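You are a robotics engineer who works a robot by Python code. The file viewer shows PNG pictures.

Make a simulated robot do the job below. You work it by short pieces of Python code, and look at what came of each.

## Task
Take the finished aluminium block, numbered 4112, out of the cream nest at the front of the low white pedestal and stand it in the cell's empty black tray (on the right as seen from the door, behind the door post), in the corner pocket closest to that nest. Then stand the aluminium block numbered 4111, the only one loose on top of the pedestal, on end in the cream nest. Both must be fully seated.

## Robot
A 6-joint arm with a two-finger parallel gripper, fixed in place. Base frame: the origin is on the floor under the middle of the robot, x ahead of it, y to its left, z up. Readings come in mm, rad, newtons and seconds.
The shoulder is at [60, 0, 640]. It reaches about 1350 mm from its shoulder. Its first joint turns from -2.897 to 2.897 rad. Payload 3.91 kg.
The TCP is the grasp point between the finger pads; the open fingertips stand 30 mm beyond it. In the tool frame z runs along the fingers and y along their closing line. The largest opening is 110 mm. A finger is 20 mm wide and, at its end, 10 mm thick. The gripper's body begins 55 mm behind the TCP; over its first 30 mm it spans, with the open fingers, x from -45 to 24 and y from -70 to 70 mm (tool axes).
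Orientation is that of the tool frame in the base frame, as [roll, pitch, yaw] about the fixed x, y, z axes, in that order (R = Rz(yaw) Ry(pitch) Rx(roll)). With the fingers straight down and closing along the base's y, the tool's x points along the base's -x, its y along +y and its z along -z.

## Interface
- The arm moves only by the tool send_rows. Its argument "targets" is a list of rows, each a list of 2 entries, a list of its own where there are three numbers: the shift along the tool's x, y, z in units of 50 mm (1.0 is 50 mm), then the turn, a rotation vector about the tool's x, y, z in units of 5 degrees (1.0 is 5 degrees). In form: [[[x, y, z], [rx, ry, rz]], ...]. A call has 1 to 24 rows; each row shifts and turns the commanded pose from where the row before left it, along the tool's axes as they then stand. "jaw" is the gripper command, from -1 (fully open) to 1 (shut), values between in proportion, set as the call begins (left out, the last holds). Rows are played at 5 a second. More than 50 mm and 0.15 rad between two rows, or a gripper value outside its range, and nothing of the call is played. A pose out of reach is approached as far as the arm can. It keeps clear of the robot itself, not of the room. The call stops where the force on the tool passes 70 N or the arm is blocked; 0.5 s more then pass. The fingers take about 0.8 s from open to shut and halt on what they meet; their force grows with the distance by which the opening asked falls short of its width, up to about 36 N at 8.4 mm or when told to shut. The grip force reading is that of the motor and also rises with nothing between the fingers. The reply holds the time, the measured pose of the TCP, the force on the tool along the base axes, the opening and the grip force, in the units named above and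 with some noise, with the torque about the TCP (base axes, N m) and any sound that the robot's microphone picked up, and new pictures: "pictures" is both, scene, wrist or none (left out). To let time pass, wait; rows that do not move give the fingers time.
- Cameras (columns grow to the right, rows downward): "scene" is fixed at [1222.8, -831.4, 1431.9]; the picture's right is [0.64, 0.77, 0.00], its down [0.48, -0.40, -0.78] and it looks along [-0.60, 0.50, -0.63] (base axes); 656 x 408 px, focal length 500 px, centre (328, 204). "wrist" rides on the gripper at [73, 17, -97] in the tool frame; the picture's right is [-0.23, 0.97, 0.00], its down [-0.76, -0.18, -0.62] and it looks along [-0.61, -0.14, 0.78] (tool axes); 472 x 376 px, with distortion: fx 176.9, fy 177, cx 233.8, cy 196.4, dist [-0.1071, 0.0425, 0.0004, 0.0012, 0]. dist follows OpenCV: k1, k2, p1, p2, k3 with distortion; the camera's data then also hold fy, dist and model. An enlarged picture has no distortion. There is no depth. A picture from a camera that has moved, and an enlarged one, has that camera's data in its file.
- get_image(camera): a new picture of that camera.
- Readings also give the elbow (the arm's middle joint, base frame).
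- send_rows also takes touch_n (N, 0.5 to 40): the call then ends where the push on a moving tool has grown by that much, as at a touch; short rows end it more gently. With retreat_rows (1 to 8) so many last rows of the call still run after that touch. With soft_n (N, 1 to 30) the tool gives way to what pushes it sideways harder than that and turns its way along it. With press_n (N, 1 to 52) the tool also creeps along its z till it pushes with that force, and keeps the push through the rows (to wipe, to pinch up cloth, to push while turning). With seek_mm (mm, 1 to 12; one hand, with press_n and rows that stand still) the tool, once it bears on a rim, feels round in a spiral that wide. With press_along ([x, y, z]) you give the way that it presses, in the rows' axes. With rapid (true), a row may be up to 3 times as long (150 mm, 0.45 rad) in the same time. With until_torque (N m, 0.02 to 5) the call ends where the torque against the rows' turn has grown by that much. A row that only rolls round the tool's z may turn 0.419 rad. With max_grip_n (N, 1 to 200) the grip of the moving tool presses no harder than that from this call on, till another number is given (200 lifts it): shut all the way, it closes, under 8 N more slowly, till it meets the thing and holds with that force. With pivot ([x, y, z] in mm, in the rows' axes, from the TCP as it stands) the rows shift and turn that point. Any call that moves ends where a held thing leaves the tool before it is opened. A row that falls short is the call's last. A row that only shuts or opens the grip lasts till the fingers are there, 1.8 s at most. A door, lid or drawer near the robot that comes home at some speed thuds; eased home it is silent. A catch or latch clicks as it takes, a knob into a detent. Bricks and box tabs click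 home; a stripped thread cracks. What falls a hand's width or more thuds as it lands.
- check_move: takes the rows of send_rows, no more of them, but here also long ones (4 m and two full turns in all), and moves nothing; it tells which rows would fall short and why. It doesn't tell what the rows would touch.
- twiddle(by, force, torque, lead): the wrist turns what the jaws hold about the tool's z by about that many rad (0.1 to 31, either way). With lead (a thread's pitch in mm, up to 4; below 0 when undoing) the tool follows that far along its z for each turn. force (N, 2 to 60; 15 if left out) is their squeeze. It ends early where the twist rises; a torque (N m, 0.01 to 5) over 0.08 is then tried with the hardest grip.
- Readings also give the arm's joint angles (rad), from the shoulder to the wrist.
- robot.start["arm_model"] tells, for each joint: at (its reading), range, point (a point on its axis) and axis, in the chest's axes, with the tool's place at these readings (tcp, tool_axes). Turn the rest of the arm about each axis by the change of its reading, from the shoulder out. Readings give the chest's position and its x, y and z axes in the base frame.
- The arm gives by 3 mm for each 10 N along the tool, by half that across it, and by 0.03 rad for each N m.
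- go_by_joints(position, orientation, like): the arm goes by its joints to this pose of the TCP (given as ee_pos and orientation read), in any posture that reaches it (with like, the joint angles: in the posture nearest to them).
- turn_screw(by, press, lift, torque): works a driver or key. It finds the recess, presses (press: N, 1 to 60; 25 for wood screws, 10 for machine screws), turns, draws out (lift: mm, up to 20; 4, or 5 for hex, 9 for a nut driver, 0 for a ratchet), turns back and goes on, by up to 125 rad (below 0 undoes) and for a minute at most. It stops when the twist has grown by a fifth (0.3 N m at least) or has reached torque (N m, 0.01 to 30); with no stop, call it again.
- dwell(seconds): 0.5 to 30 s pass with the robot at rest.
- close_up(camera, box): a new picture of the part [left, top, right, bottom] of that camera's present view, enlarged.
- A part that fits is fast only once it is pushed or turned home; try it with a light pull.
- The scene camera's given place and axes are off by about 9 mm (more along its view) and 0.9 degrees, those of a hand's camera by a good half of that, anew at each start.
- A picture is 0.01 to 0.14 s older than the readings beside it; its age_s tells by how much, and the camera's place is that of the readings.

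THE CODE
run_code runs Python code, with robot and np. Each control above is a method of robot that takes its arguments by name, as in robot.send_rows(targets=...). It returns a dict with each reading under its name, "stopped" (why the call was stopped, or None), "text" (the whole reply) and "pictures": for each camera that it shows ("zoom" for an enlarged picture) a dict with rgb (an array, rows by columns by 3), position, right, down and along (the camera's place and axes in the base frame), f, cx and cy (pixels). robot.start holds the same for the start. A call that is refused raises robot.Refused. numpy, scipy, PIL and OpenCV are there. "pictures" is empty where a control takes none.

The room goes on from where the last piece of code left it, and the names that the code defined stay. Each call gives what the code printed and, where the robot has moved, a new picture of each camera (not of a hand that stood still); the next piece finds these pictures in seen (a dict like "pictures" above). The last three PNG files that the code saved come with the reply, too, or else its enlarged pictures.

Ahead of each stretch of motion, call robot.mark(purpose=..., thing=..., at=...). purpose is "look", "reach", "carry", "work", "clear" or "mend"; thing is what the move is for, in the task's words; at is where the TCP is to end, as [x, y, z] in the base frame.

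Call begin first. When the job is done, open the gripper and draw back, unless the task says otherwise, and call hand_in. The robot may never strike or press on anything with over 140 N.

Request:
begin()

```text
The code runs in /workdir/runs/start0.
time: 0.0
ee_pos: [677.4, -311.2, 1151.6]
orientation: [3.139, -0.001, 3.141]
force: [-0.7, -0.8, 0.1]
ft_torque: [-0.03, 0.01, 0.01]
grip_width: 110.0
grip_force: 0.2
joint angles: [0.468, 0.19, 0.0, 1.196, 0.0, 1.754, -0.468]
elbow: [199.1, -72.4, 1213.6]
chest position: [62.3, -1.8, 639.6]
chest axes: [[1.0, -0.0002, -0.0036], [0.0002, 1.0, 0.0013], [0.0036, -0.0013, 1.0]]
at 0 s; pictures: scene, wrist
```

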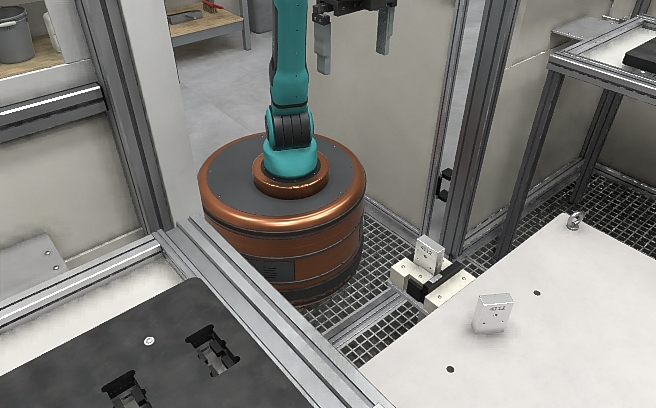

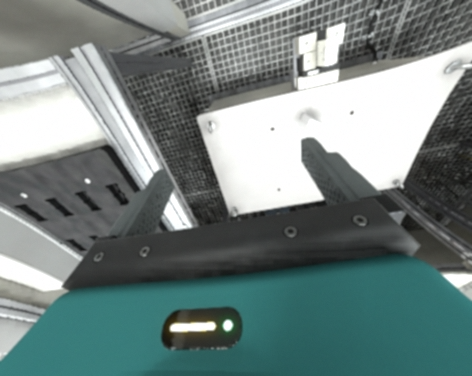

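```python
from PIL import Image
import cv2
print(robot.start.keys())
print(robot.start['arm_model'])
for k,v in robot.start['pictures'].items():
    print(k,{a:b for a,b in v.items() if a!='rgb'})
def save(p,name,s=1):
    im=Image.fromarray(p['rgb'])
    if s!=1: im=im.resize((int(im.width*s),int(im.height*s)),Image.LANCZOS)
    im.save(name)
r=robot.close_up(camera='scene',box=[380,220,490,320]); z1=r['pictures']['zoom']; print(r['text'], z1['rgb'].shape,{a:b for a,b in z1.items() if a!='rgb'})
r=robot.close_up(camera='scene',box=[440,270,550,350]); z2=r['pictures']['zoom']
r=robot.close_up(camera='scene',box=[90,270,290,408]); z3=r['pictures']['zoom']
save(z1,'z1.png');save(z2,'z2.png');save(z3,'z3.png')
```

```text
dict_keys(['stopped', 'text', 'time', 'ee_pos', 'orientation', 'force', 'ft_torque', 'grip_width', 'grip_force', 'joint angles', 'elbow', 'chest position', 'chest axes', 'pictures', 'arm_model'])
{'at': [0.4674, 0.18972, 0.0, 1.19607, 0.00087, 1.75336, -0.46705], 'range': [[-2.86234, 2.86234], [-1.46608, 2.05949], [0.0, 0.0], [0.03491, 2.56563], [-2.86234, 2.86234], [-2.00713, 2.00713], [-3.00197, 3.00197]], 'point': [[-1.7, 0.7, -149.3], [-2.3, 0.8, 0.7], [27.0, -14.0, 175.5], [136.0, -69.2, 574.8], [281.7, -142.8, 653.1], [608.0, -307.6, 722.9], [608.4, -307.7, 652.9]], 'axis': [[0.0036, -0.0013, -1.0], [0.4506, 0.8927, 0.0004], [0.0, 0.0, 0.0], [0.4506, 0.8927, 0.0004], [0.8768, -0.4427, 0.1878], [0.4505, 0.8928, 0.0013], [0.0062, -0.0017, -1.0]], 'slides': [False, False, False, False, False, False, False], 'tcp': [609.3, -307.9, 517.9], 'tool_axes': [[-1.0, 0.0003, -0.0062], [0.0003, 1.0, -0.0017], [0.0062, -0.0017, -1.0]]}
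scene {'position': array([1222.8, -831.4, 1431.9]), 'right': array([0.6417, 0.767 , 0.    ]), 'down': array([ 0.4809, -0.4023, -0.779 ]), 'along': array([-0.5975,  0.4998, -0.627 ]), 'f': 499.9, 'cx': 328.0, 'cy': 204.0, 'age_s': 0.086}
wrist {'position': array([ 606.3, -294.5, 1247.9]), 'right': array([ 0.2277,  0.9737, -0.0013]), 'down': array([ 0.7619, -0.1773,  0.6229]), 'along': array([ 0.6063, -0.1428, -0.7822]), 'f': 176.9, 'cx': 233.8, 'cy': 196.4, 'fy': 177.0, 'dist': array([-0.1071,  0.0425,  0.0004,  0.0012,  0.    ]), 'model': 'radial', 'age_s': 0.076}
4.08 times; it has an f, cx and cy of its own (408, 656, 3) {'position': array([1222.8, -831.4, 1431.9]), 'right': array([0.6417, 0.767 , 0.    ]), 'down': array([ 0.4809, -0.4023, -0.779 ]), 'along': array([-0.5975,  0.4998, -0.627 ]), 'f': 2039.5, 'cx': -108.6, 'cy': -65.3, 'age_s': 0.086}
at 0 s; pictures: z1.png, z2.png, z3.png
```

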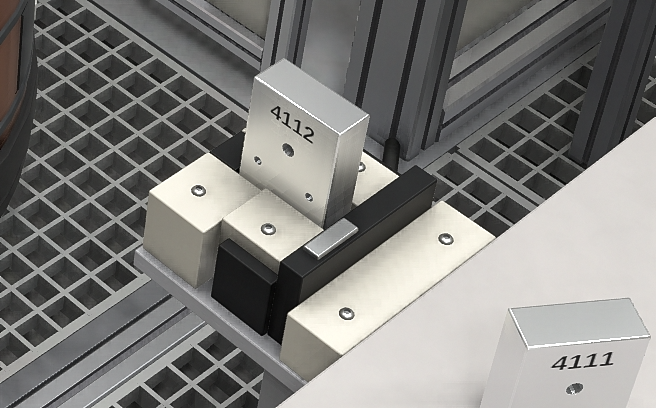

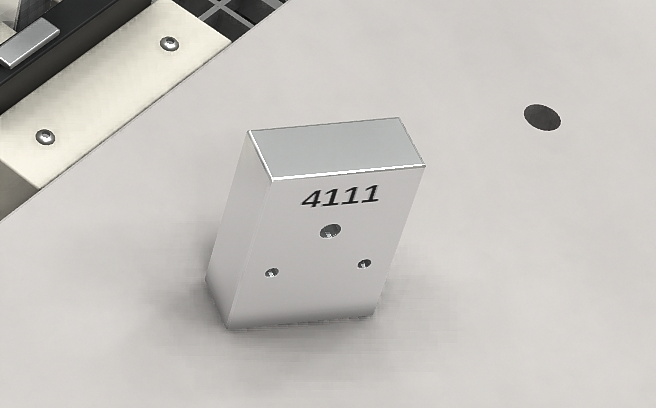

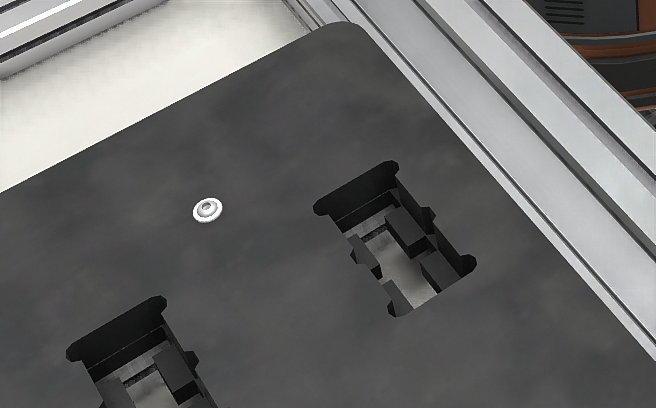

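```python
r=robot.close_up(camera='wrist',box=[270,10,380,140]); w1=r['pictures']['zoom']; print(r['text'], w1['rgb'].shape,{a:b for a,b in w1.items() if a!='rgb'})
r=robot.close_up(camera='wrist',box=[0,120,160,260]); w2=r['pictures']['zoom'];print(r['text'], w2['rgb'].shape,{a:b for a,b in w2.items() if a!='rgb'})
save(w1,'z1.png',2);save(w2,'z2.png',2);
S0=robot.start['pictures']['scene']; W0=robot.start['pictures']['wrist']
save(S0,'z3.png',2)
```

```text
2.64 times; it has an f, cx and cy of its own (376, 472, 3) {'position': array([ 606.3, -294.5, 1247.9]), 'right': array([ 0.2277,  0.9737, -0.0013]), 'down': array([ 0.7619, -0.1773,  0.6229]), 'along': array([ 0.6063, -0.1428, -0.7822]), 'f': 466.3, 'cx': -18.3, 'cy': 527.1, 'age_s': 0.076}
2.51 times; it has an f, cx and cy of its own (376, 472, 3) {'position': array([ 606.3, -294.5, 1247.9]), 'right': array([ 0.2277,  0.9737, -0.0013]), 'down': array([ 0.7619, -0.1773,  0.6229]), 'along': array([ 0.6063, -0.1428, -0.7822]), 'f': 443.5, 'cx': 639.6, 'cy': 205.6, 'age_s': 0.076}
at 0 s; pictures: z1.png, z2.png, z3.png
```

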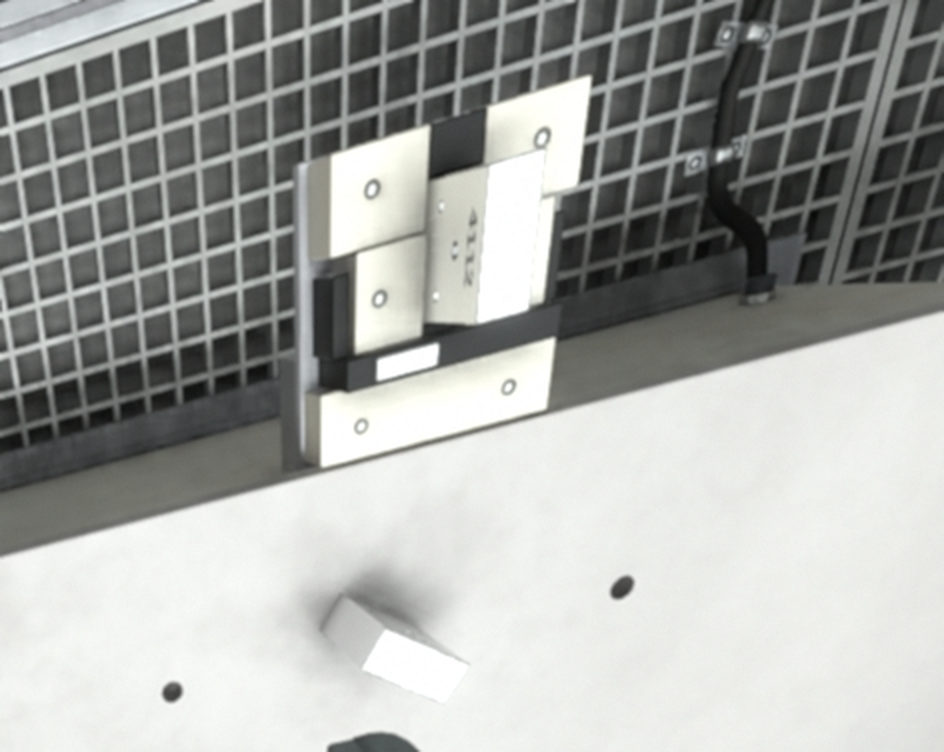

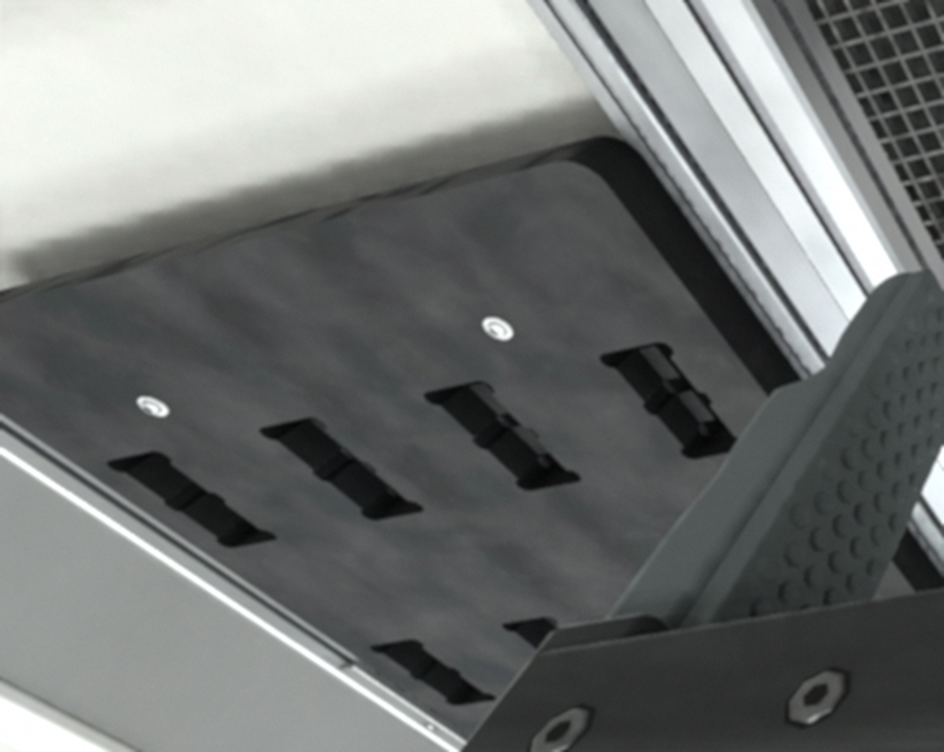

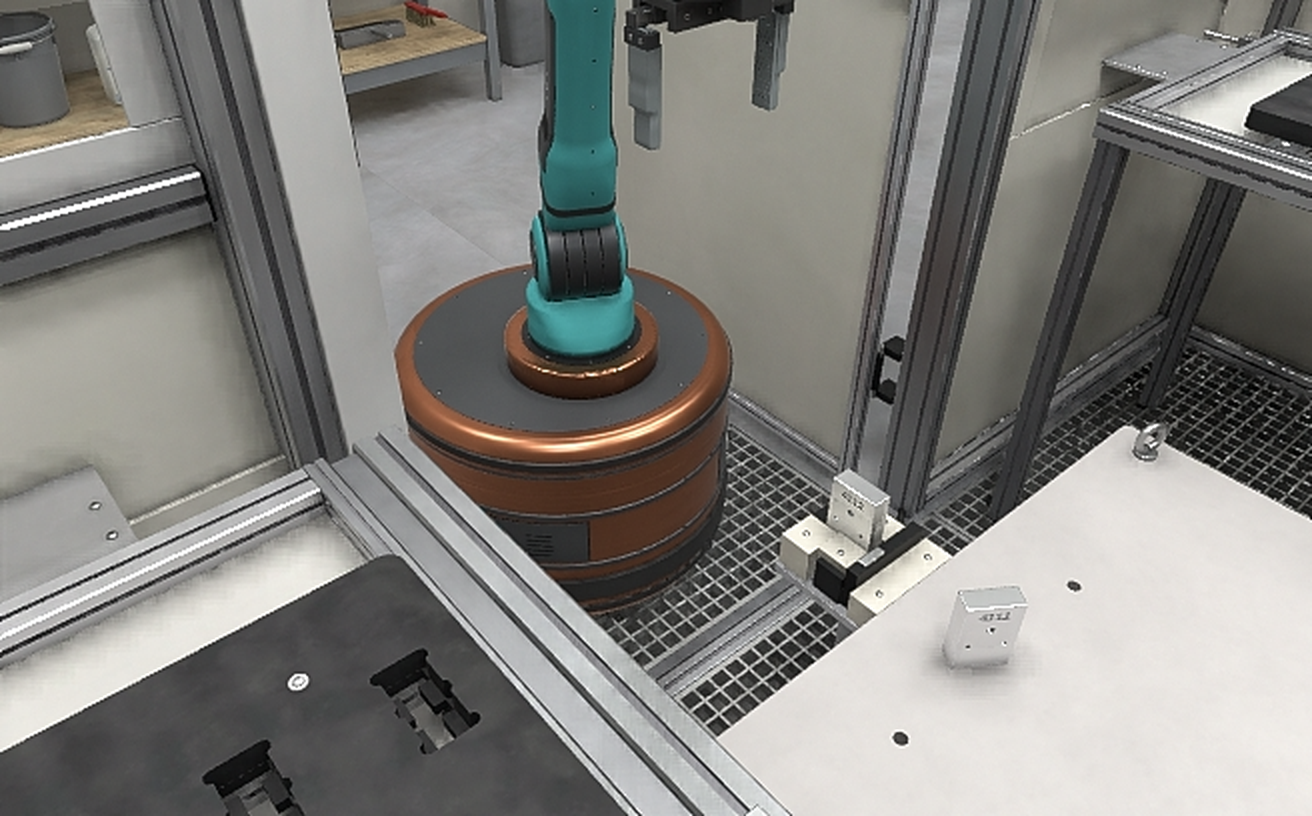

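```python
from scipy.spatial.transform import Rotation as Rot
from scipy.optimize import least_squares
np.set_printoptions(precision=1,suppress=True,linewidth=150)
def ray(p,u,v,s=1):
    u=(u+0.5)/s-0.5 if s!=1 else u; v=(v+0.5)/s-0.5 if s!=1 else v
    if 'dist' in p:
        K=np.array([[p['f'],0,p['cx']],[0,p['fy'],p['cy']],[0,0,1]])
        x,y=cv2.undistortPointsIter(np.array([[[u,v]]],float),K,np.array(p['dist']),None,None,(3,100,1e-9))[0,0]
    else:
        x=(u-p['cx'])/p['f'];y=(v-p['cy'])/p['f']
    d=x*p['right']+y*p['down']+p['along']
    return np.array(p['position'],float),d/np.linalg.norm(d)
def tri(*rays):
    A=np.zeros((3,3));b=np.zeros(3)
    for o,d in rays:
        M=np.eye(3)-np.outer(d,d);A+=M;b+=M@o
    X=np.linalg.solve(A,b)
    return X,[round(float(np.linalg.norm(np.cross(X-o,d))),1) for o,d in rays]
def onz(r,z):
    o,d=r;return o+d*(z-o[2])/d[2]
def proj(p,X):
    X=np.array(X,float)-p['position']
    x,y,z=X@p['right'],X@p['down'],X@p['along']
    x/=z;y/=z
    if 'dist' in p:
        k1,k2,p1,p2,k3=p['dist'];r2=x*x+y*y;k=1+k1*r2+k2*r2*r2
        x,y=x*k+2*p1*x*y+p2*(r2+2*x*x),y*k+p1*(r2+2*y*y)+2*p2*x*y
    return np.array([p['cx']+p['f']*x,p['cy']+p.get('fy',p['f'])*y])
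pairs={
'4112 a':((z1,253,77),(w1,489,166)),'4112 b':((z1,283,59),(w1,545,151)),'4112 c':((z1,369,114),(w1,529,307)),'4112 d':((z1,338,134),(w1,477,323)),
's1':((z1,199,190),(w1,372,189)),'s2':((z1,268,229),(w1,379,298)),'s3':((z1,346,313),(w1,361,426)),'s4':((z1,446,238),(w1,508,387)),'s5':((z1,361,167),(w1,542,137)),
'hole1':((z2,542,117),(w1,622,587)),'hole2':((S0,450,369),(w1,172,691)),
'4111 a':((z2,249,131),(w1,386,630)),'4111 b':((z2,400,118),(w1,470,665)),'4111 c':((z2,426,166),(w1,444,702)),'4111 d':((z2,273,180),(w1,362,668)),
'4111 bot a':((z2,205,280),(w1,343,594)),'4111 bot d':((z2,227,329),(w1,321,629)),
'tscrew':((z3,207,208),(w2,497,328)),
'p1':((z3,315,208),(w2,603,359)),'p2':((z3,396,161),(w2,668,345)),'p4':((z3,393,317),(w2,686,456)),
'q1':((z3,68,355),(w2,427,397)),'q2':((z3,163,297),(w2,489,383)),
}
for k,(a,b) in pairs.items():
    print(k,*tri(ray(*a),ray(*b,s=2)))
```

```text
4112 a [606.6  12.4 495.2] [7.9, 7.9]
4112 b [607.1  42.9 494.8] [8.5, 8.5]
4112 c [680.2  43.7 496.3] [7.7, 7.7]
4112 d [680.7  11.9 498.1] [7.9, 7.9]
s1 [601.3 -23.3 404.8] [7.2, 7.2]
s2 [660.2 -18.7 411.1] [7.3, 7.3]
s3 [735.9 -24.4 397.4] [7.5, 7.5]
s4 [735.8  80.2 397.7] [7.8, 7.8]
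s5 [609.9 132.3 327.6] [8.9, 8.9]
hole1 [897.6 184.7 403.8] [8.4, 8.4]
hole2 [ 898.  -181.6  405. ] [6.3, 6.3]
4111 a [850.6 -40.8 516.3] [6.7, 6.7]
4111 b [890.6  21.6 515.5] [7.0, 7.0]
4111 c [915.1   5.5 515.3] [6.5, 6.5]
4111 d [875.  -56.2 515.3] [6.1, 6.1]
4111 bot a [850.5 -38.4 403.7] [8.6, 8.6]
4111 bot d [875.1 -54.8 403.3] [7.4, 7.4]
tscrew [ 756.6 -750.6  863.7] [4.8, 4.8]
p1 [ 786.7 -712.2  862. ] [4.8, 4.8]
p2 [ 786.7 -671.   862.6] [3.9, 3.9]
p4 [ 857.7 -712.7  861.4] [4.3, 4.3]
q1 [ 787.2 -826.3  861.5] [5.1, 5.1]
q2 [ 786.6 -784.5  861.9] [5.0, 5.0]
at 0 s; pictures: none, as the robot has not moved
```

```python
r=robot.close_up(camera='wrist',box=[0,0,220,170]); w3=r['pictures']['zoom']; print(r['text'], w3['rgb'].shape,{a:b for a,b in w3.items() if a!='rgb'})
r=robot.close_up(camera='scene',box=[295,0,425,82]); z4=r['pictures']['zoom'];print(r['text'])
r=robot.close_up(camera='scene',box=[60,130,260,280]); z5=r['pictures']['zoom'];print(r['text'])
save(w3,'z1.png',2);save(z4,'z2.png',2);save(z5,'z3.png',2)
```

```text
2.03 times; it has an f, cx and cy of its own (376, 472, 3) {'position': array([ 606.3, -294.5, 1247.9]), 'right': array([ 0.2,  1. , -0. ]), 'down': array([ 0.8, -0.2,  0.6]), 'along': array([ 0.6, -0.1, -0.8]), 'f': 358.9, 'cx': 500.0, 'cy': 428.5, 'age_s': 0.076}
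4.98 times; it has an f, cx and cy of its own
2.72 times; it has an f, cx and cy of its own
at 0 s; pictures: z1.png, z2.png, z3.png
```

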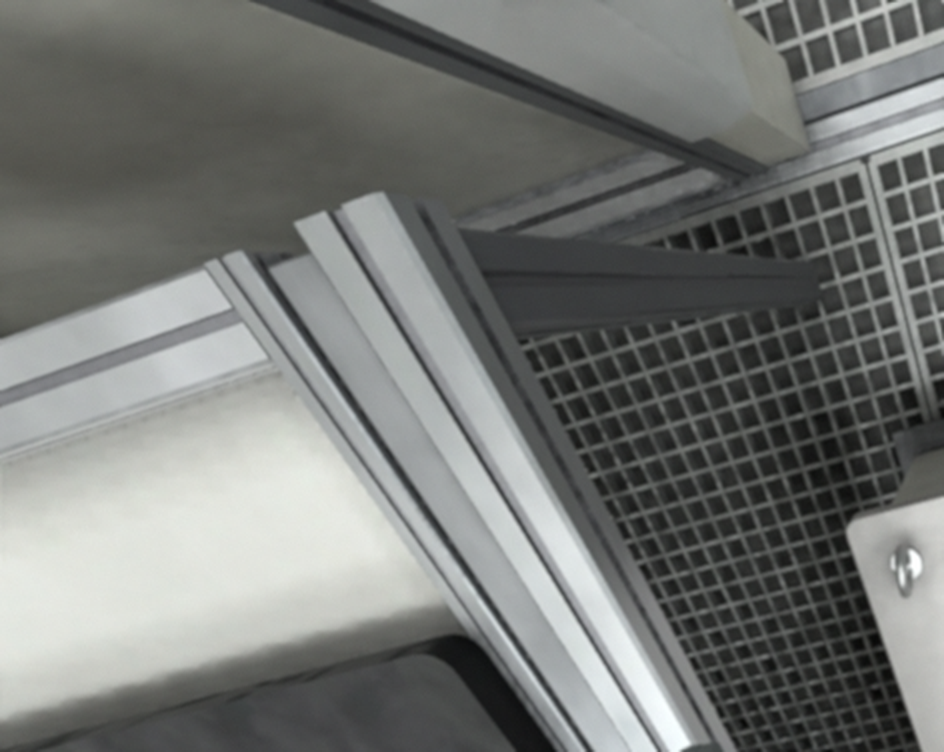

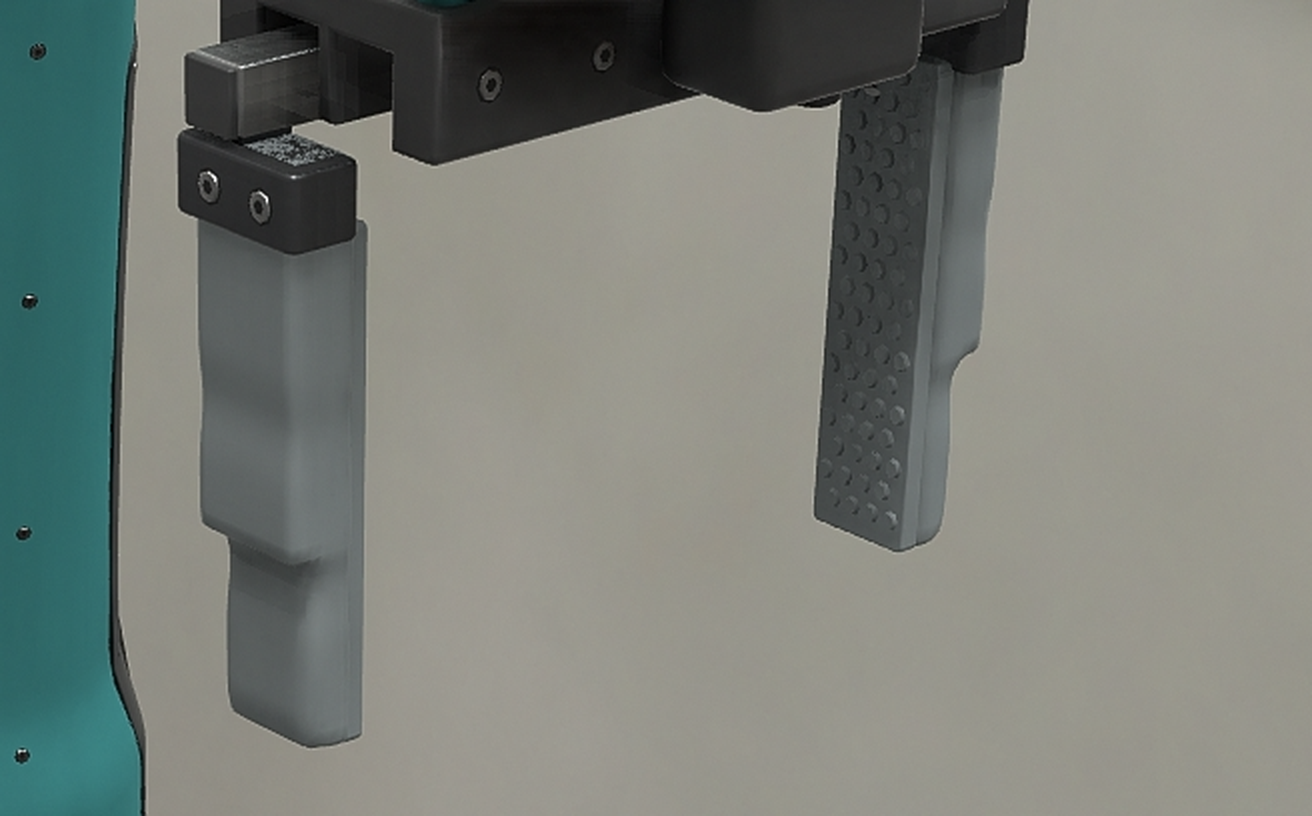

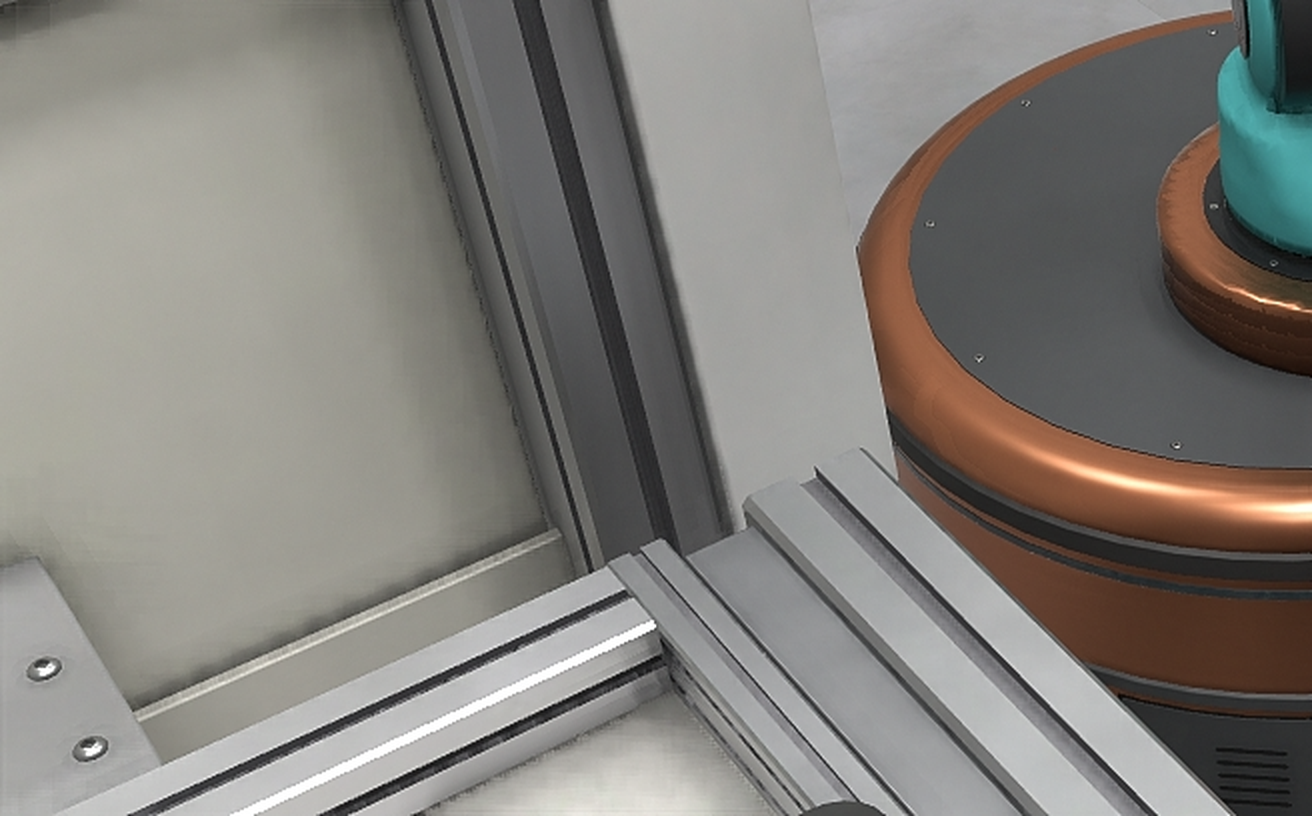

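```python
r=robot.close_up(camera='wrist',box=[130,150,200,210]); w4=r['pictures']['zoom']
r=robot.close_up(camera='wrist',box=[280,120,360,190]); w5=r['pictures']['zoom']
save(w4,'z1.png',2);save(w5,'z2.png',2)
for nm,a,b in [('rail a',(z5,862,449),(w3,385,193)),('rail b',(z5,748,500),(w3,297,221)),('rail c',(z5,610,563),(w3,206,264))]:
    print(nm,*tri(ray(*a,s=2),ray(*b,s=2)))
for uv in [(808,150),(765,165),(790,80),(740,190),(820,260),(820,300)]:
    print(uv,[onz(ray(w3,*uv,s=2),z) for z in (0,50,100)])
for uv in [(810,0),(893,460),(605,0),(740,525)]:
    o,d=ray(z5,*uv,s=2)
    print(uv,[o+d*(x-o[0])/d[0] for x in (350,400,450,500,550)])
def Rof(r): return Rot.from_euler('xyz',r['orientation']).as_matrix()
R0=Rof(robot.start);P0=np.array(robot.start['ee_pos'])
for t in [(10,55,30),(-10,55,30),(-10,-55,30),(10,-55,30),(10,-65,30),(-10,-65,30)]:
    X=P0+R0@np.array(t);print(t,proj(z4,X)*2+0.5,proj(w4,X)*2+.5,proj(w5,X)*2+.5)
```

```text
rail a [ 511.3 -551.9  825.1] [4.6, 4.6]
rail b [ 510.9 -595.5  826. ] [3.8, 3.8]
rail c [ 514.2 -646.   828.6] [3.9, 3.9]
(808, 150) [array([ 422.4, -499.4,    0. ]), array([ 429.7, -491.2,   50. ]), array([ 437.1, -483. ,  100. ])]
(765, 165) [array([ 422.7, -557.3,    0. ]), array([ 430. , -546.8,   50. ]), array([ 437.4, -536.3,  100. ])]
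(790, 80) [array([ 361.5, -497. ,    0. ]), array([ 371.3, -488.8,   50. ]), array([ 381.1, -480.7,  100. ])]
(740, 190) [array([ 436.8, -598.3,    0. ]), array([ 443.6, -586.1,   50. ]), array([ 450.4, -573.9,  100. ])]
(820, 260) [array([ 524.6, -524.9,    0. ]), array([ 527.8, -515.6,   50. ]), array([ 531.1, -506.4,  100. ])]
(820, 300) [array([ 564.2, -540.9,    0. ]), array([ 565.9, -531.1,   50. ]), array([ 567.6, -521.2,  100. ])]
(810, 0) [array([ 350. , -476.5,  905.6]), array([ 400. , -496.8,  935.7]), array([ 450. , -517.1,  965.9]), array([ 500. , -537.5,  996. ]), array([ 550. , -557.8, 1026.2])]
(893, 460) [array([ 350. , -480.7,  680.6]), array([ 400. , -500.8,  723.6]), array([ 450. , -520.9,  766.7]), array([ 500. , -541. ,  809.7]), array([ 550. , -561. ,  852.7])]
(605, 0) [array([ 350. , -551.9,  934. ]), array([ 400. , -567.9,  962.5]), array([ 450. , -583.9,  991. ]), array([ 500. , -599.9, 1019.5]), array([ 550. , -616. , 1048.1])]
(740, 525) [array([ 350. , -551.5,  683.5]), array([ 400. , -567.6,  726.3]), array([ 450. , -583.6,  769.2]), array([ 500. , -599.6,  812.1]), array([ 550. , -615.7,  855. ])]
(10, 55, 30) [856.7 460.1] [2172.1  -52.5] [269.2 285.5]
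(-10, 55, 30) [944.  496.5] [2168.3  229.6] [266.  521.8]
(-10, -55, 30) [426.4 680. ] [641.6 524.7] [-1012.8   768.9]
(10, -55, 30) [340.9 638.1] [518.1 297.7] [-1116.2   578.8]
(10, -65, 30) [290.3 655.5] [385.4 325.8] [-1227.3   602.4]
(-10, -65, 30) [375.5 698. ] [517.9 548.6] [-1116.4   788.9]
at 0 s; pictures: z1.png, z2.png
```

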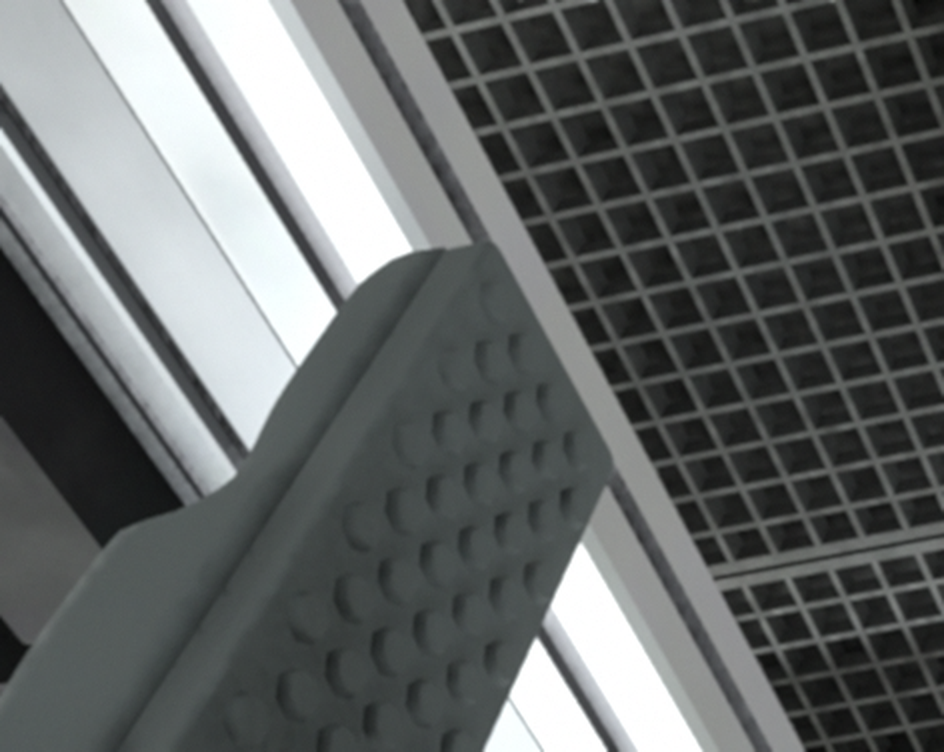

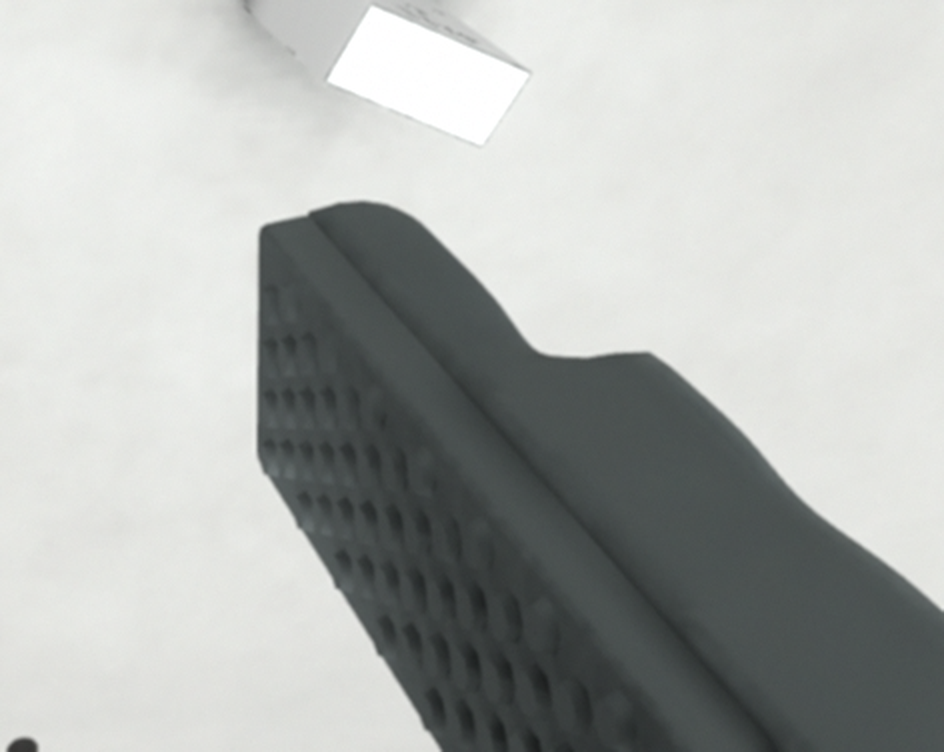

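```python
def corr(p,d):
    C=np.array([p['right'],p['down'],p['along']],float).T
    U,_,Vt=np.linalg.svd(C);C=U@Vt
    q=dict(p);q['position']=np.array(p['position'],float)+C@d[:3]
    C2=C@Rot.from_rotvec(d[3:6]).as_matrix()
    q['right'],q['down'],q['along']=C2.T
    return q
OBS=[] # (cam, view id, pic, name, u, v, sigma)
def add(cam,vid,pic,name,u,v,s=1,sig=1.0):
    OBS.append((cam,vid,pic,name,(u+.5)/s-.5,(v+.5)/s-.5,sig))
for k,(a,b) in pairs.items():
    if k in('s5',): continue
    sg=2.5 if k[0] in 'pq' or 'bot' in k else 1.0
    add('s',0,a[0],k,a[1],a[2],1,sg*(0.5 if a[0] is S0 else 1)); add('w',0,b[0],k,b[1],b[2],2,sg*0.7)
for nm,a,b in [('rail a',(z5,862,449),(w3,385,193)),('rail b',(z5,748,500),(w3,297,221)),('rail c',(z5,610,563),(w3,206,264))]:
    add('s',0,a[0],nm,a[1],a[2],2,2);add('w',0,b[0],nm,b[1],b[2],2,2)
POSE={0:(P0,R0,110.)}
FING=[('s',0,z4,(1,1),815,518),('s',0,z4,(-1,1),898,553),('s',0,z4,(-1,-1),362,739),
      ('w',0,w4,(1,-1),490,241),('w',0,w4,(-1,-1),613,465),('w',0,w5,(1,1),261,227),('w',0,w5,(-1,1),259,462)]
SAMEZ=[['4112 a','4112 b','4112 c','4112 d'],['4111 a','4111 b','4111 c','4111 d'],['hole1','hole2','4111 bot a','4111 bot d'],['p1','p2','p4','q1','q2'],['s3','s4'],['rail a','rail b']]
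VERT=[('4111 a','4111 bot a'),('4111 d','4111 bot d')]
def BA(verbose=True):
    names=sorted({o[3] for o in OBS}); 
    X0={}
    for n in names:
        rs=[ray(o[2],o[4],o[5]) for o in OBS if o[3]==n]
        X0[n]=tri(*rs)[0] if len(rs)>1 else None
    names=[n for n in names if X0[n] is not None]
    vids=sorted({o[1] for o in OBS if o[0]=='w'})
    n0=15+6*len(vids)
    x0=np.concatenate([np.zeros(n0)]+[X0[n] for n in names])
    def unpack(x):
        return x[:6],x[6:12],x[12:15],{v:x[15+6*i:21+6*i] for i,v in enumerate(vids)},{n:x[n0+3*i:n0+3*i+3] for i,n in enumerate(names)}
    def res(x,det=False):
        ds,dw,fg,dv,X=unpack(x);r=[];cache={};D=[]
        def cam(c,v,p):
            k=id(p)
            if k not in cache: cache[k]=corr(p,ds if c=='s' else dw+dv[v])
            return cache[k]
        for c,v,p,n,u,vv,sg in OBS:
            if n in X:
                e=(proj(cam(c,v,p),X[n])-[u,vv]);r+=list(e/sg);D.append((c,v,n,e))
        for c,v,p,(sx,sy),u,vv in FING:
            P,R,g=POSE[v]
            T=P+R@np.array([sx*(10+fg[0]),sy*(g/2+fg[1]),30+fg[2]])
            q=corr(p,ds if c=='s' else dw)
            e=(proj(q,T)-[(u+.5)/2-.5,(vv+.5)/2-.5]);r+=list(e/1.5);D.append((c,v,(sx,sy),e))
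        r+=list(ds/[5,5,9,.009,.009,.009])+list(dw/[3,3,4,.005,.005,.005])+list((fg-[0,.5,0])/[.4,.7,.5])
        for v in vids: r+=list(dv[v]/[.25,.25,.25,.001,.001,.001])
        for g in SAMEZ:
            z=np.array([X[n][2] for n in g if n in X]);r+=list((z-z.mean())/.2)
        for a,b in VERT: r+=list((X[a]-X[b])[:2]/.3)
        return D if det else np.array(r)
    s=least_squares(res,x0,x_scale='jac',loss='soft_l1')
    global DS,DW,FG,DV,PTS
    DS,DW,FG,DV,PTS=unpack(s.x)
    cov=np.linalg.inv(s.jac.T@s.jac);sd=np.sqrt(np.diag(cov))
    with np.printoptions(precision=2):
        print('cost',s.cost,'n',len(s.fun));print('scene',DS[:3],np.degrees(DS[3:]),'sd',sd[:3],np.degrees(sd[3:6]));print('wrist',DW[:3],np.degrees(DW[3:]),'sd',sd[6:9],np.degrees(sd[9:12]),'fing',FG)
    if verbose:
        for i,n in enumerate(names): print(n,PTS[n],sd[n0+3*i:n0+3*i+3])
    print([(c,v,n,np.round(e,1).tolist()) for c,v,n,e in res(s.x,True) if np.linalg.norm(e)>2])
BA()
```

```text
cost 10.32152948512871 n 160
scene [ 2.42 -0.56 15.43] [ 0.86  0.56 -0.22] sd [ 2.29  3.74 11.72] [0.26 0.17 0.2 ]
wrist [ 1.71  3.88 -2.09] [-0.3  -0.12  0.04] sd [0.6  0.88 2.14] [0.3 0.2 0.1] fing [-0.13  1.51  0.05]
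4111 a [850.8 -45.6 549.3] [4.2 4.7 9.2]
4111 b [890.   14.2 549.2] [4.6 5.5 9.2]
4111 bot a [850.8 -45.6 444.2] [ 4.2  4.7 11.1]
4111 bot d [874.8 -61.  444.2] [ 4.5  4.5 11.1]
4111 c [913.8  -1.4 549.2] [4.9 5.4 9.2]
4111 d [874.8 -61.  549.2] [4.5 4.5 9.2]
4112 a [616.6   3.3 535.2] [ 3.2  5.5 10.1]
4112 b [617.2  32.3 535.2] [ 3.2  5.9 10.1]
4112 c [687.2  33.9 535.2] [ 3.1  6.  10.1]
4112 d [687.3   4.1 535.2] [ 3.1  5.5 10.1]
hole1 [897.1 171.2 444.2] [ 5.1  8.  11.1]
hole2 [ 896.4 -182.6  444.2] [ 5.   3.3 11.1]
p1 [ 787.4 -697.8  877.2] [2.7 5.9 3.9]
p2 [ 787.4 -657.6  877.2] [2.7 5.4 3.9]
p4 [ 857.1 -698.9  877.2] [3.4 5.9 3.9]
q1 [ 788.3 -808.2  877.2] [2.8 7.6 3.9]
q2 [ 787.4 -767.8  877.2] [2.7 7.  3.9]
rail a [ 521.2 -539.4  844.9] [2.8 3.9 4.7]
rail b [ 520.3 -581.5  844.9] [2.9 4.4 4.7]
rail c [ 523.3 -630.5  846.8] [2.9 5.1 4.8]
s1 [612.3 -31.5 450.7] [ 3.6  5.2 11.7]
s2 [668.3 -26.5 455. ] [ 3.4  5.3 11.5]
s3 [740.9 -31.7 440.7] [ 3.6  5.2 11.5]
s4 [741.1  69.3 440.8] [ 3.7  6.6 11.5]
tscrew [ 758.2 -734.7  878.8] [2.2 6.4 3.9]
[]
at 0 s; pictures: none, as the robot has not moved
```

```python
from scipy.spatial.transform import Slerp
from scipy.interpolate import CubicSpline
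def Rtool(cam_az_deg,tilt_deg=0):
    a=np.radians(cam_az_deg);t=np.radians(tilt_deg)
    h=np.array([np.cos(a),np.sin(a),0]);up=np.array([0,0,1.])
    z=h*np.sin(t)-up*np.cos(t);x=h*np.cos(t)+up*np.sin(t)
    return np.array([x,np.cross(z,x),z]).T
def rows_from(P,R,poses):
    rows=[]
    for p,r in poses:
        d=R.T@(np.array(p)-P);w=Rot.from_matrix(R.T@r).as_rotvec()
        rows.append([[float(v) for v in d/50],[float(v) for v in np.degrees(w)/5]]);P=np.array(p);R=r
    return rows
def ease(n,a=0.25,b=0.25):
    t=np.linspace(0,1,2001);v=np.ones_like(t)
    if a>0: v=np.minimum(v,np.sin(np.clip(t/a,0,1)*np.pi/2))
    if b>0: v=np.minimum(v,np.sin(np.clip((1-t)/b,0,1)*np.pi/2))
    s=np.cumsum(v);s=(s-s[0])/(s[-1]-s[0]);return np.interp(np.arange(1,n+1)/n,t,s)
def bez(cps,m=400):
    from math import comb
    cps=np.array(cps,float);n=len(cps)-1;t=np.linspace(0,1,m)[:,None]
    return sum(comb(n,i)*t**i*(1-t)**(n-i)*cps[i] for i in range(n+1))
def path(cps,Ra,Rb,n,a=.25,b=.25,rot=(0,1)):
    c=bez(cps);L=np.concatenate([[0],np.cumsum(np.linalg.norm(np.diff(c,axis=0),axis=1))])
    s=ease(n,a,b);sl=Slerp([0,1],Rot.from_matrix([Ra,Rb]))
    return [(np.array([np.interp(si*L[-1],L,c[:,k]) for k in range(3)]),sl(np.clip((si-rot[0])/(rot[1]-rot[0]),0,1)).as_matrix()) for si in s]
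def rowmax(rows): return max(np.linalg.norm(r[0])*50 for r in rows),max(np.radians(np.linalg.norm(r[1])*5) for r in rows)
def show(r):
    print(r['text'])
RB=Rtool(-90+0.8,20)
G1=np.array([652,18,505.])
pre=G1-100*RB[:,2]
ps=path([P0,[665,-80,950],pre-120*RB[:,2],pre],R0,RB,20,rot=(0,0.92))
rows=rows_from(P0,R0,ps);print(rowmax(rows),pre)
print(robot.check_move(targets=rows)['text'])
T=np.array([822,-678,877+75+20.])
rr=rows_from(P0,R0,[(pre,RB),(G1,RB),(G1+[0,0,80],RB),([760,-350,950],RB),(T,RB),(T-[0,0,55],RB)])
c=robot.check_move(targets=rr);print(c)
```

```text
(np.float64(41.871319337263316), np.float64(0.10728362764490003)) [651.5  52.2 599. ]
every row is in reach
{'stopped': None, 'text': 'every row is in reach', 'every row is in reach': '', 'pictures': {}}
at 0 s; pictures: scene, wrist
```

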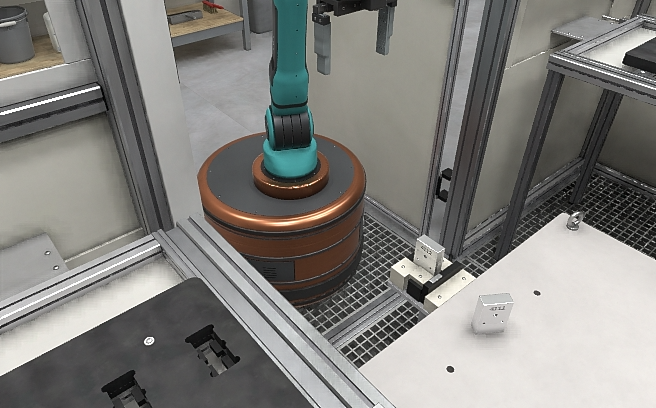

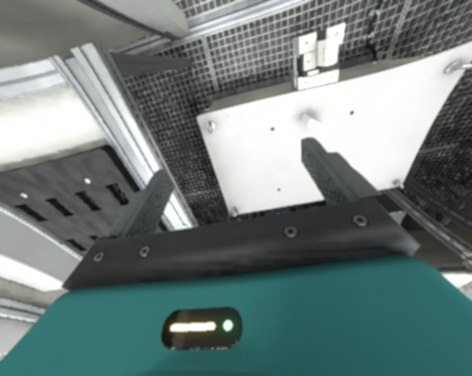

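```python
def cu(cam,box):
    return robot.close_up(camera=cam,box=[float(b) for b in box])['pictures']['zoom']
def cuavg(cam,box,n=4):
    ps=[cu(cam,box) for _ in range(n)];p=dict(ps[0]);p['rgb']=np.mean([q['rgb'].astype(float) for q in ps],0).round().astype(np.uint8);return p
def saveg(p,name,s=2,g=0.5,lo=0,hi=255):
    a=np.clip((p['rgb'].astype(float)-lo)/(hi-lo),0,1)**g*255
    im=Image.fromarray(a.astype(np.uint8));im.resize((int(im.width*s),int(im.height*s)),Image.BICUBIC).save(name)
sp=cuavg('scene',[160,316,268,384]);sn=cuavg('scene',[375,228,483,296]);sb=cuavg('scene',[440,280,548,348])
wp=cuavg('wrist',[70,165,145,225]);wn=cuavg('wrist',[280,20,360,92]);wb=cuavg('wrist',[285,90,360,150])
saveg(sp,'z1.png',2,0.6,0,150);save(sn,'z2.png',2);saveg(wp,'z3.png',2,.6,0,150)
```

```text
at 0 s; pictures: z1.png, z2.png, z3.png
```

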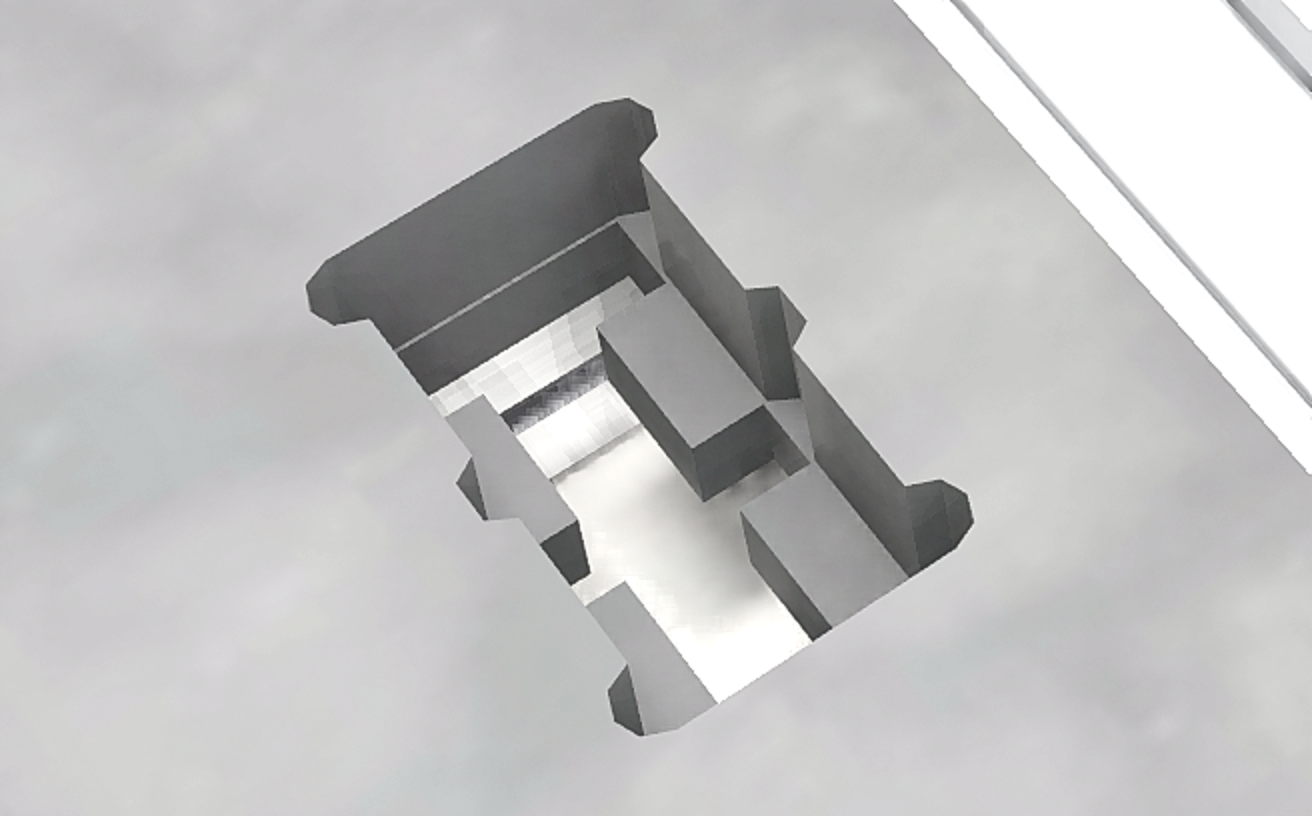

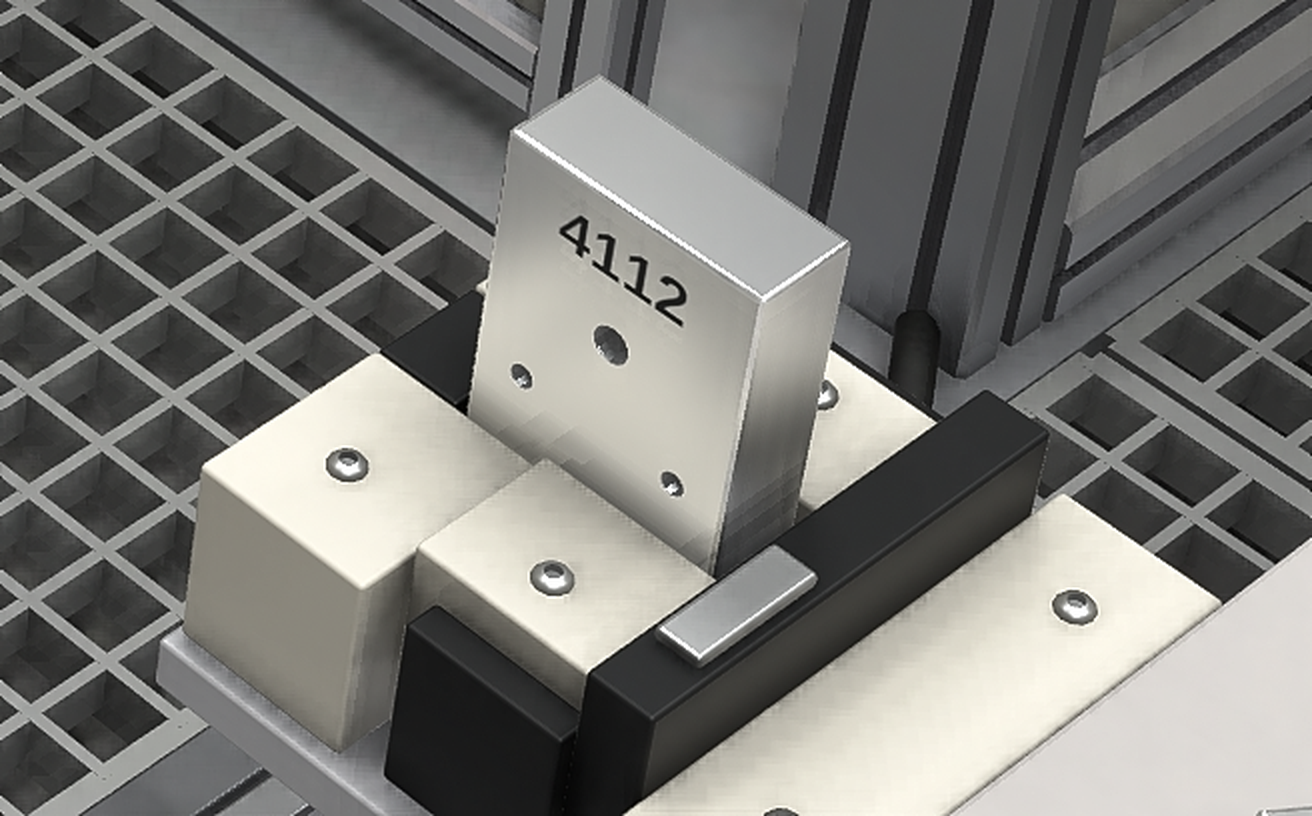

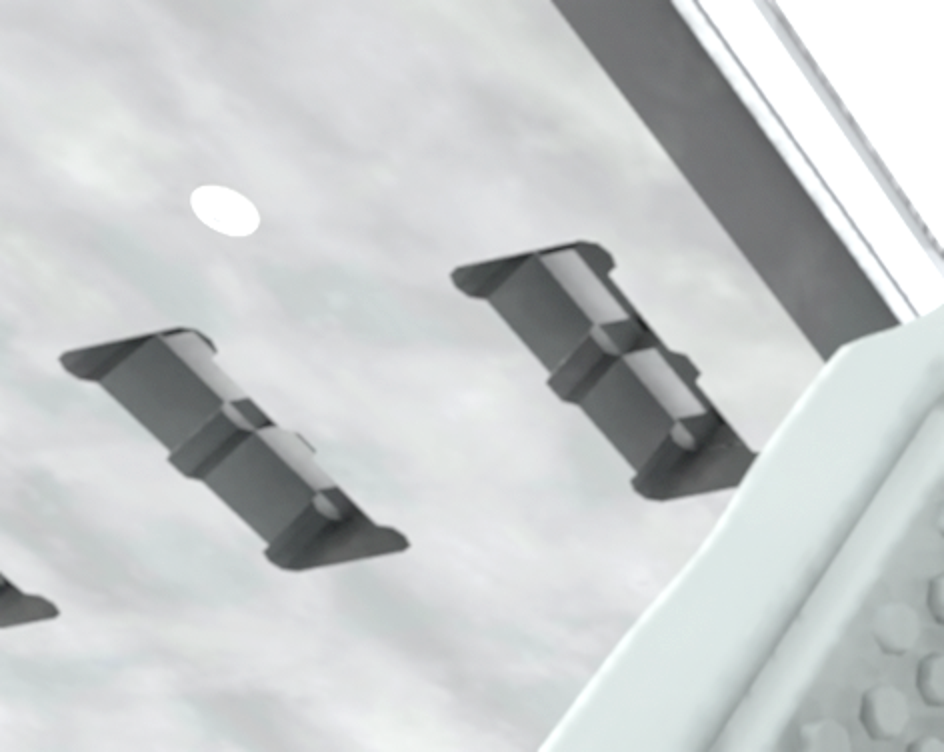

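```python
spc=corr(sp,DS)
rim={'nL':(371,319),'nR':(640,160),'mR1':(745,289),'mR2':(794,348),'fR':(906,487),'mL1':(472,457),'mL2':(521,518),'fL':(628,666),'e1a':(328,259),'e1b':(596,103),'e2a':(681,727),'e2b':(956,547)}
for k,uv in rim.items(): print(k,onz(ray(spc,*uv,s=2),877.2))
# depth: vertical from mR1 to (766,402)
A=onz(ray(spc,745,289,s=2),877.2)
for z in (865,862,860,858,856,854,850): print(z,proj(spc,[A[0],A[1],z])*2+.5)
snc=corr(sn,DS)
for uv in [(513,131),(600,75),(850,242),(762,300)]: print(onz(ray(snc,*uv,s=2),535.2))
```

```text
nL [ 794.2 -694.9  877.2]
nR [ 794.1 -661.7  877.2]
mR1 [ 816.7 -661.7  877.2]
mR2 [ 826.9 -661.6  877.2]
fR [ 849.7 -661.7  877.2]
mL1 [ 817.  -695.1  877.2]
mL2 [ 827.  -694.9  877.2]
fL [ 849.9 -695.2  877.2]
e1a [ 784.  -694.7  877.2]
e1b [ 784.  -661.5  877.2]
e2a [ 859.6 -694.6  877.2]
e2b [ 859.4 -661.6  877.2]
865 [758.5 357.5]
862 [761.7 374.1]
860 [763.9 385.1]
858 [766.1 396.1]
856 [768.2 407. ]
854 [770.4 417.9]
850 [774.6 439.6]
[617.2   4.  535.2]
[617.   33.1 535.2]
[688.   33.3 535.2]
[687.7   4.4 535.2]
at 0 s; pictures: none, as the robot has not moved
```

```python
robot.mark(purpose='reach',thing='aluminium block 4112',at=[float(v) for v in G1])
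r=robot.send_rows(targets=rows,jaw=-1)
show(r)
print(pre,Rot.from_matrix(RB).as_euler('xyz').round(4).tolist())
def state(n=1):
    return robot.get_image(camera='wrist')
g=robot.get_image(camera='wrist');print(g.keys(),g['text'])
r1=r
```

```text
time: 5.2
ee_pos: [650.4, 52.3, 598.2]
orientation: [3.141, -0.349, -1.557]
force: [0.3, 0.5, 0.3]
ft_torque: [0.01, 0.04, 0.01]
grip_width: 110.0
grip_force: 0.1
joint angles: [-0.204, 0.302, 0.0, 2.162, -0.485, 0.805, -1.016]
elbow: [275.0, 44.4, 1191.0]
joints allow a turn about the tool's z of: [4.014, -1.92]
chest position: [62.3, 0.3, 638.3]
chest axes: [[1.0, 0.0, -0.0039], [0.0, 1.0, -0.0006], [0.0039, 0.0006, 1.0]]
[651.5  52.2 599. ] [3.1416, -0.3491, -1.5568]
dict_keys(['stopped', 'text', 'taken', 'pictures']) taken
at 5 s; pictures: scene, wrist
```

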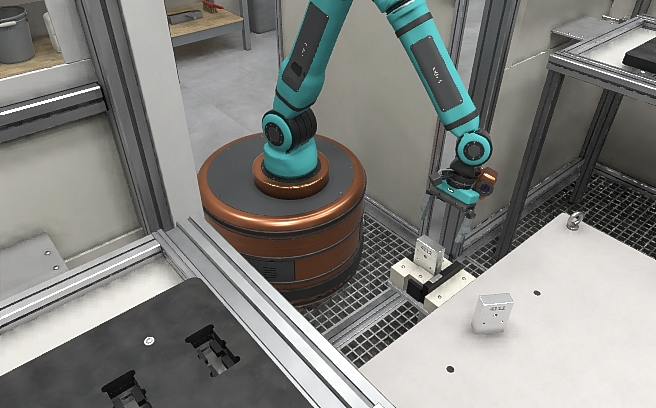

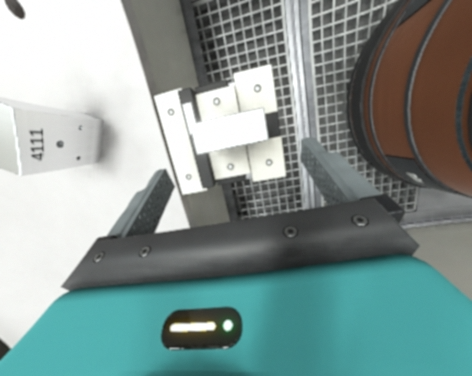

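```python
POSE[1]=(np.array(r1['ee_pos']),Rof(r1),110.)
wa=cuavg('wrist',[150,60,300,200]);wa2=cuavg('wrist',[0,85,115,185]);sa=cuavg('scene',[390,195,498,263])
for p in (wa,wa2): print({k:np.round(v,4).tolist() for k,v in p.items() if k!='rgb'})
saveg(wa,'z1.png',2,2.0);saveg(wa2,'z2.png',2,2.0);save(sa,'z3.png',2)
```

```text
{'position': [633.4, 17.2, 714.5], 'right': [-0.9764, 0.2017, -0.0776], 'down': [0.1666, 0.9314, 0.3235], 'along': [0.1375, 0.303, -0.943], 'f': 445.2, 'cx': 260.7, 'cy': 367.1, 'age_s': 0.085}
{'position': [633.4, 17.2, 714.5], 'right': [-0.9764, 0.2017, -0.0776], 'down': [0.1666, 0.9314, 0.3235], 'along': [0.1375, 0.303, -0.943], 'f': 620.2, 'cx': 886.6, 'cy': 418.3, 'age_s': 0.085}
at 5 s; pictures: z1.png, z2.png, z3.png
```

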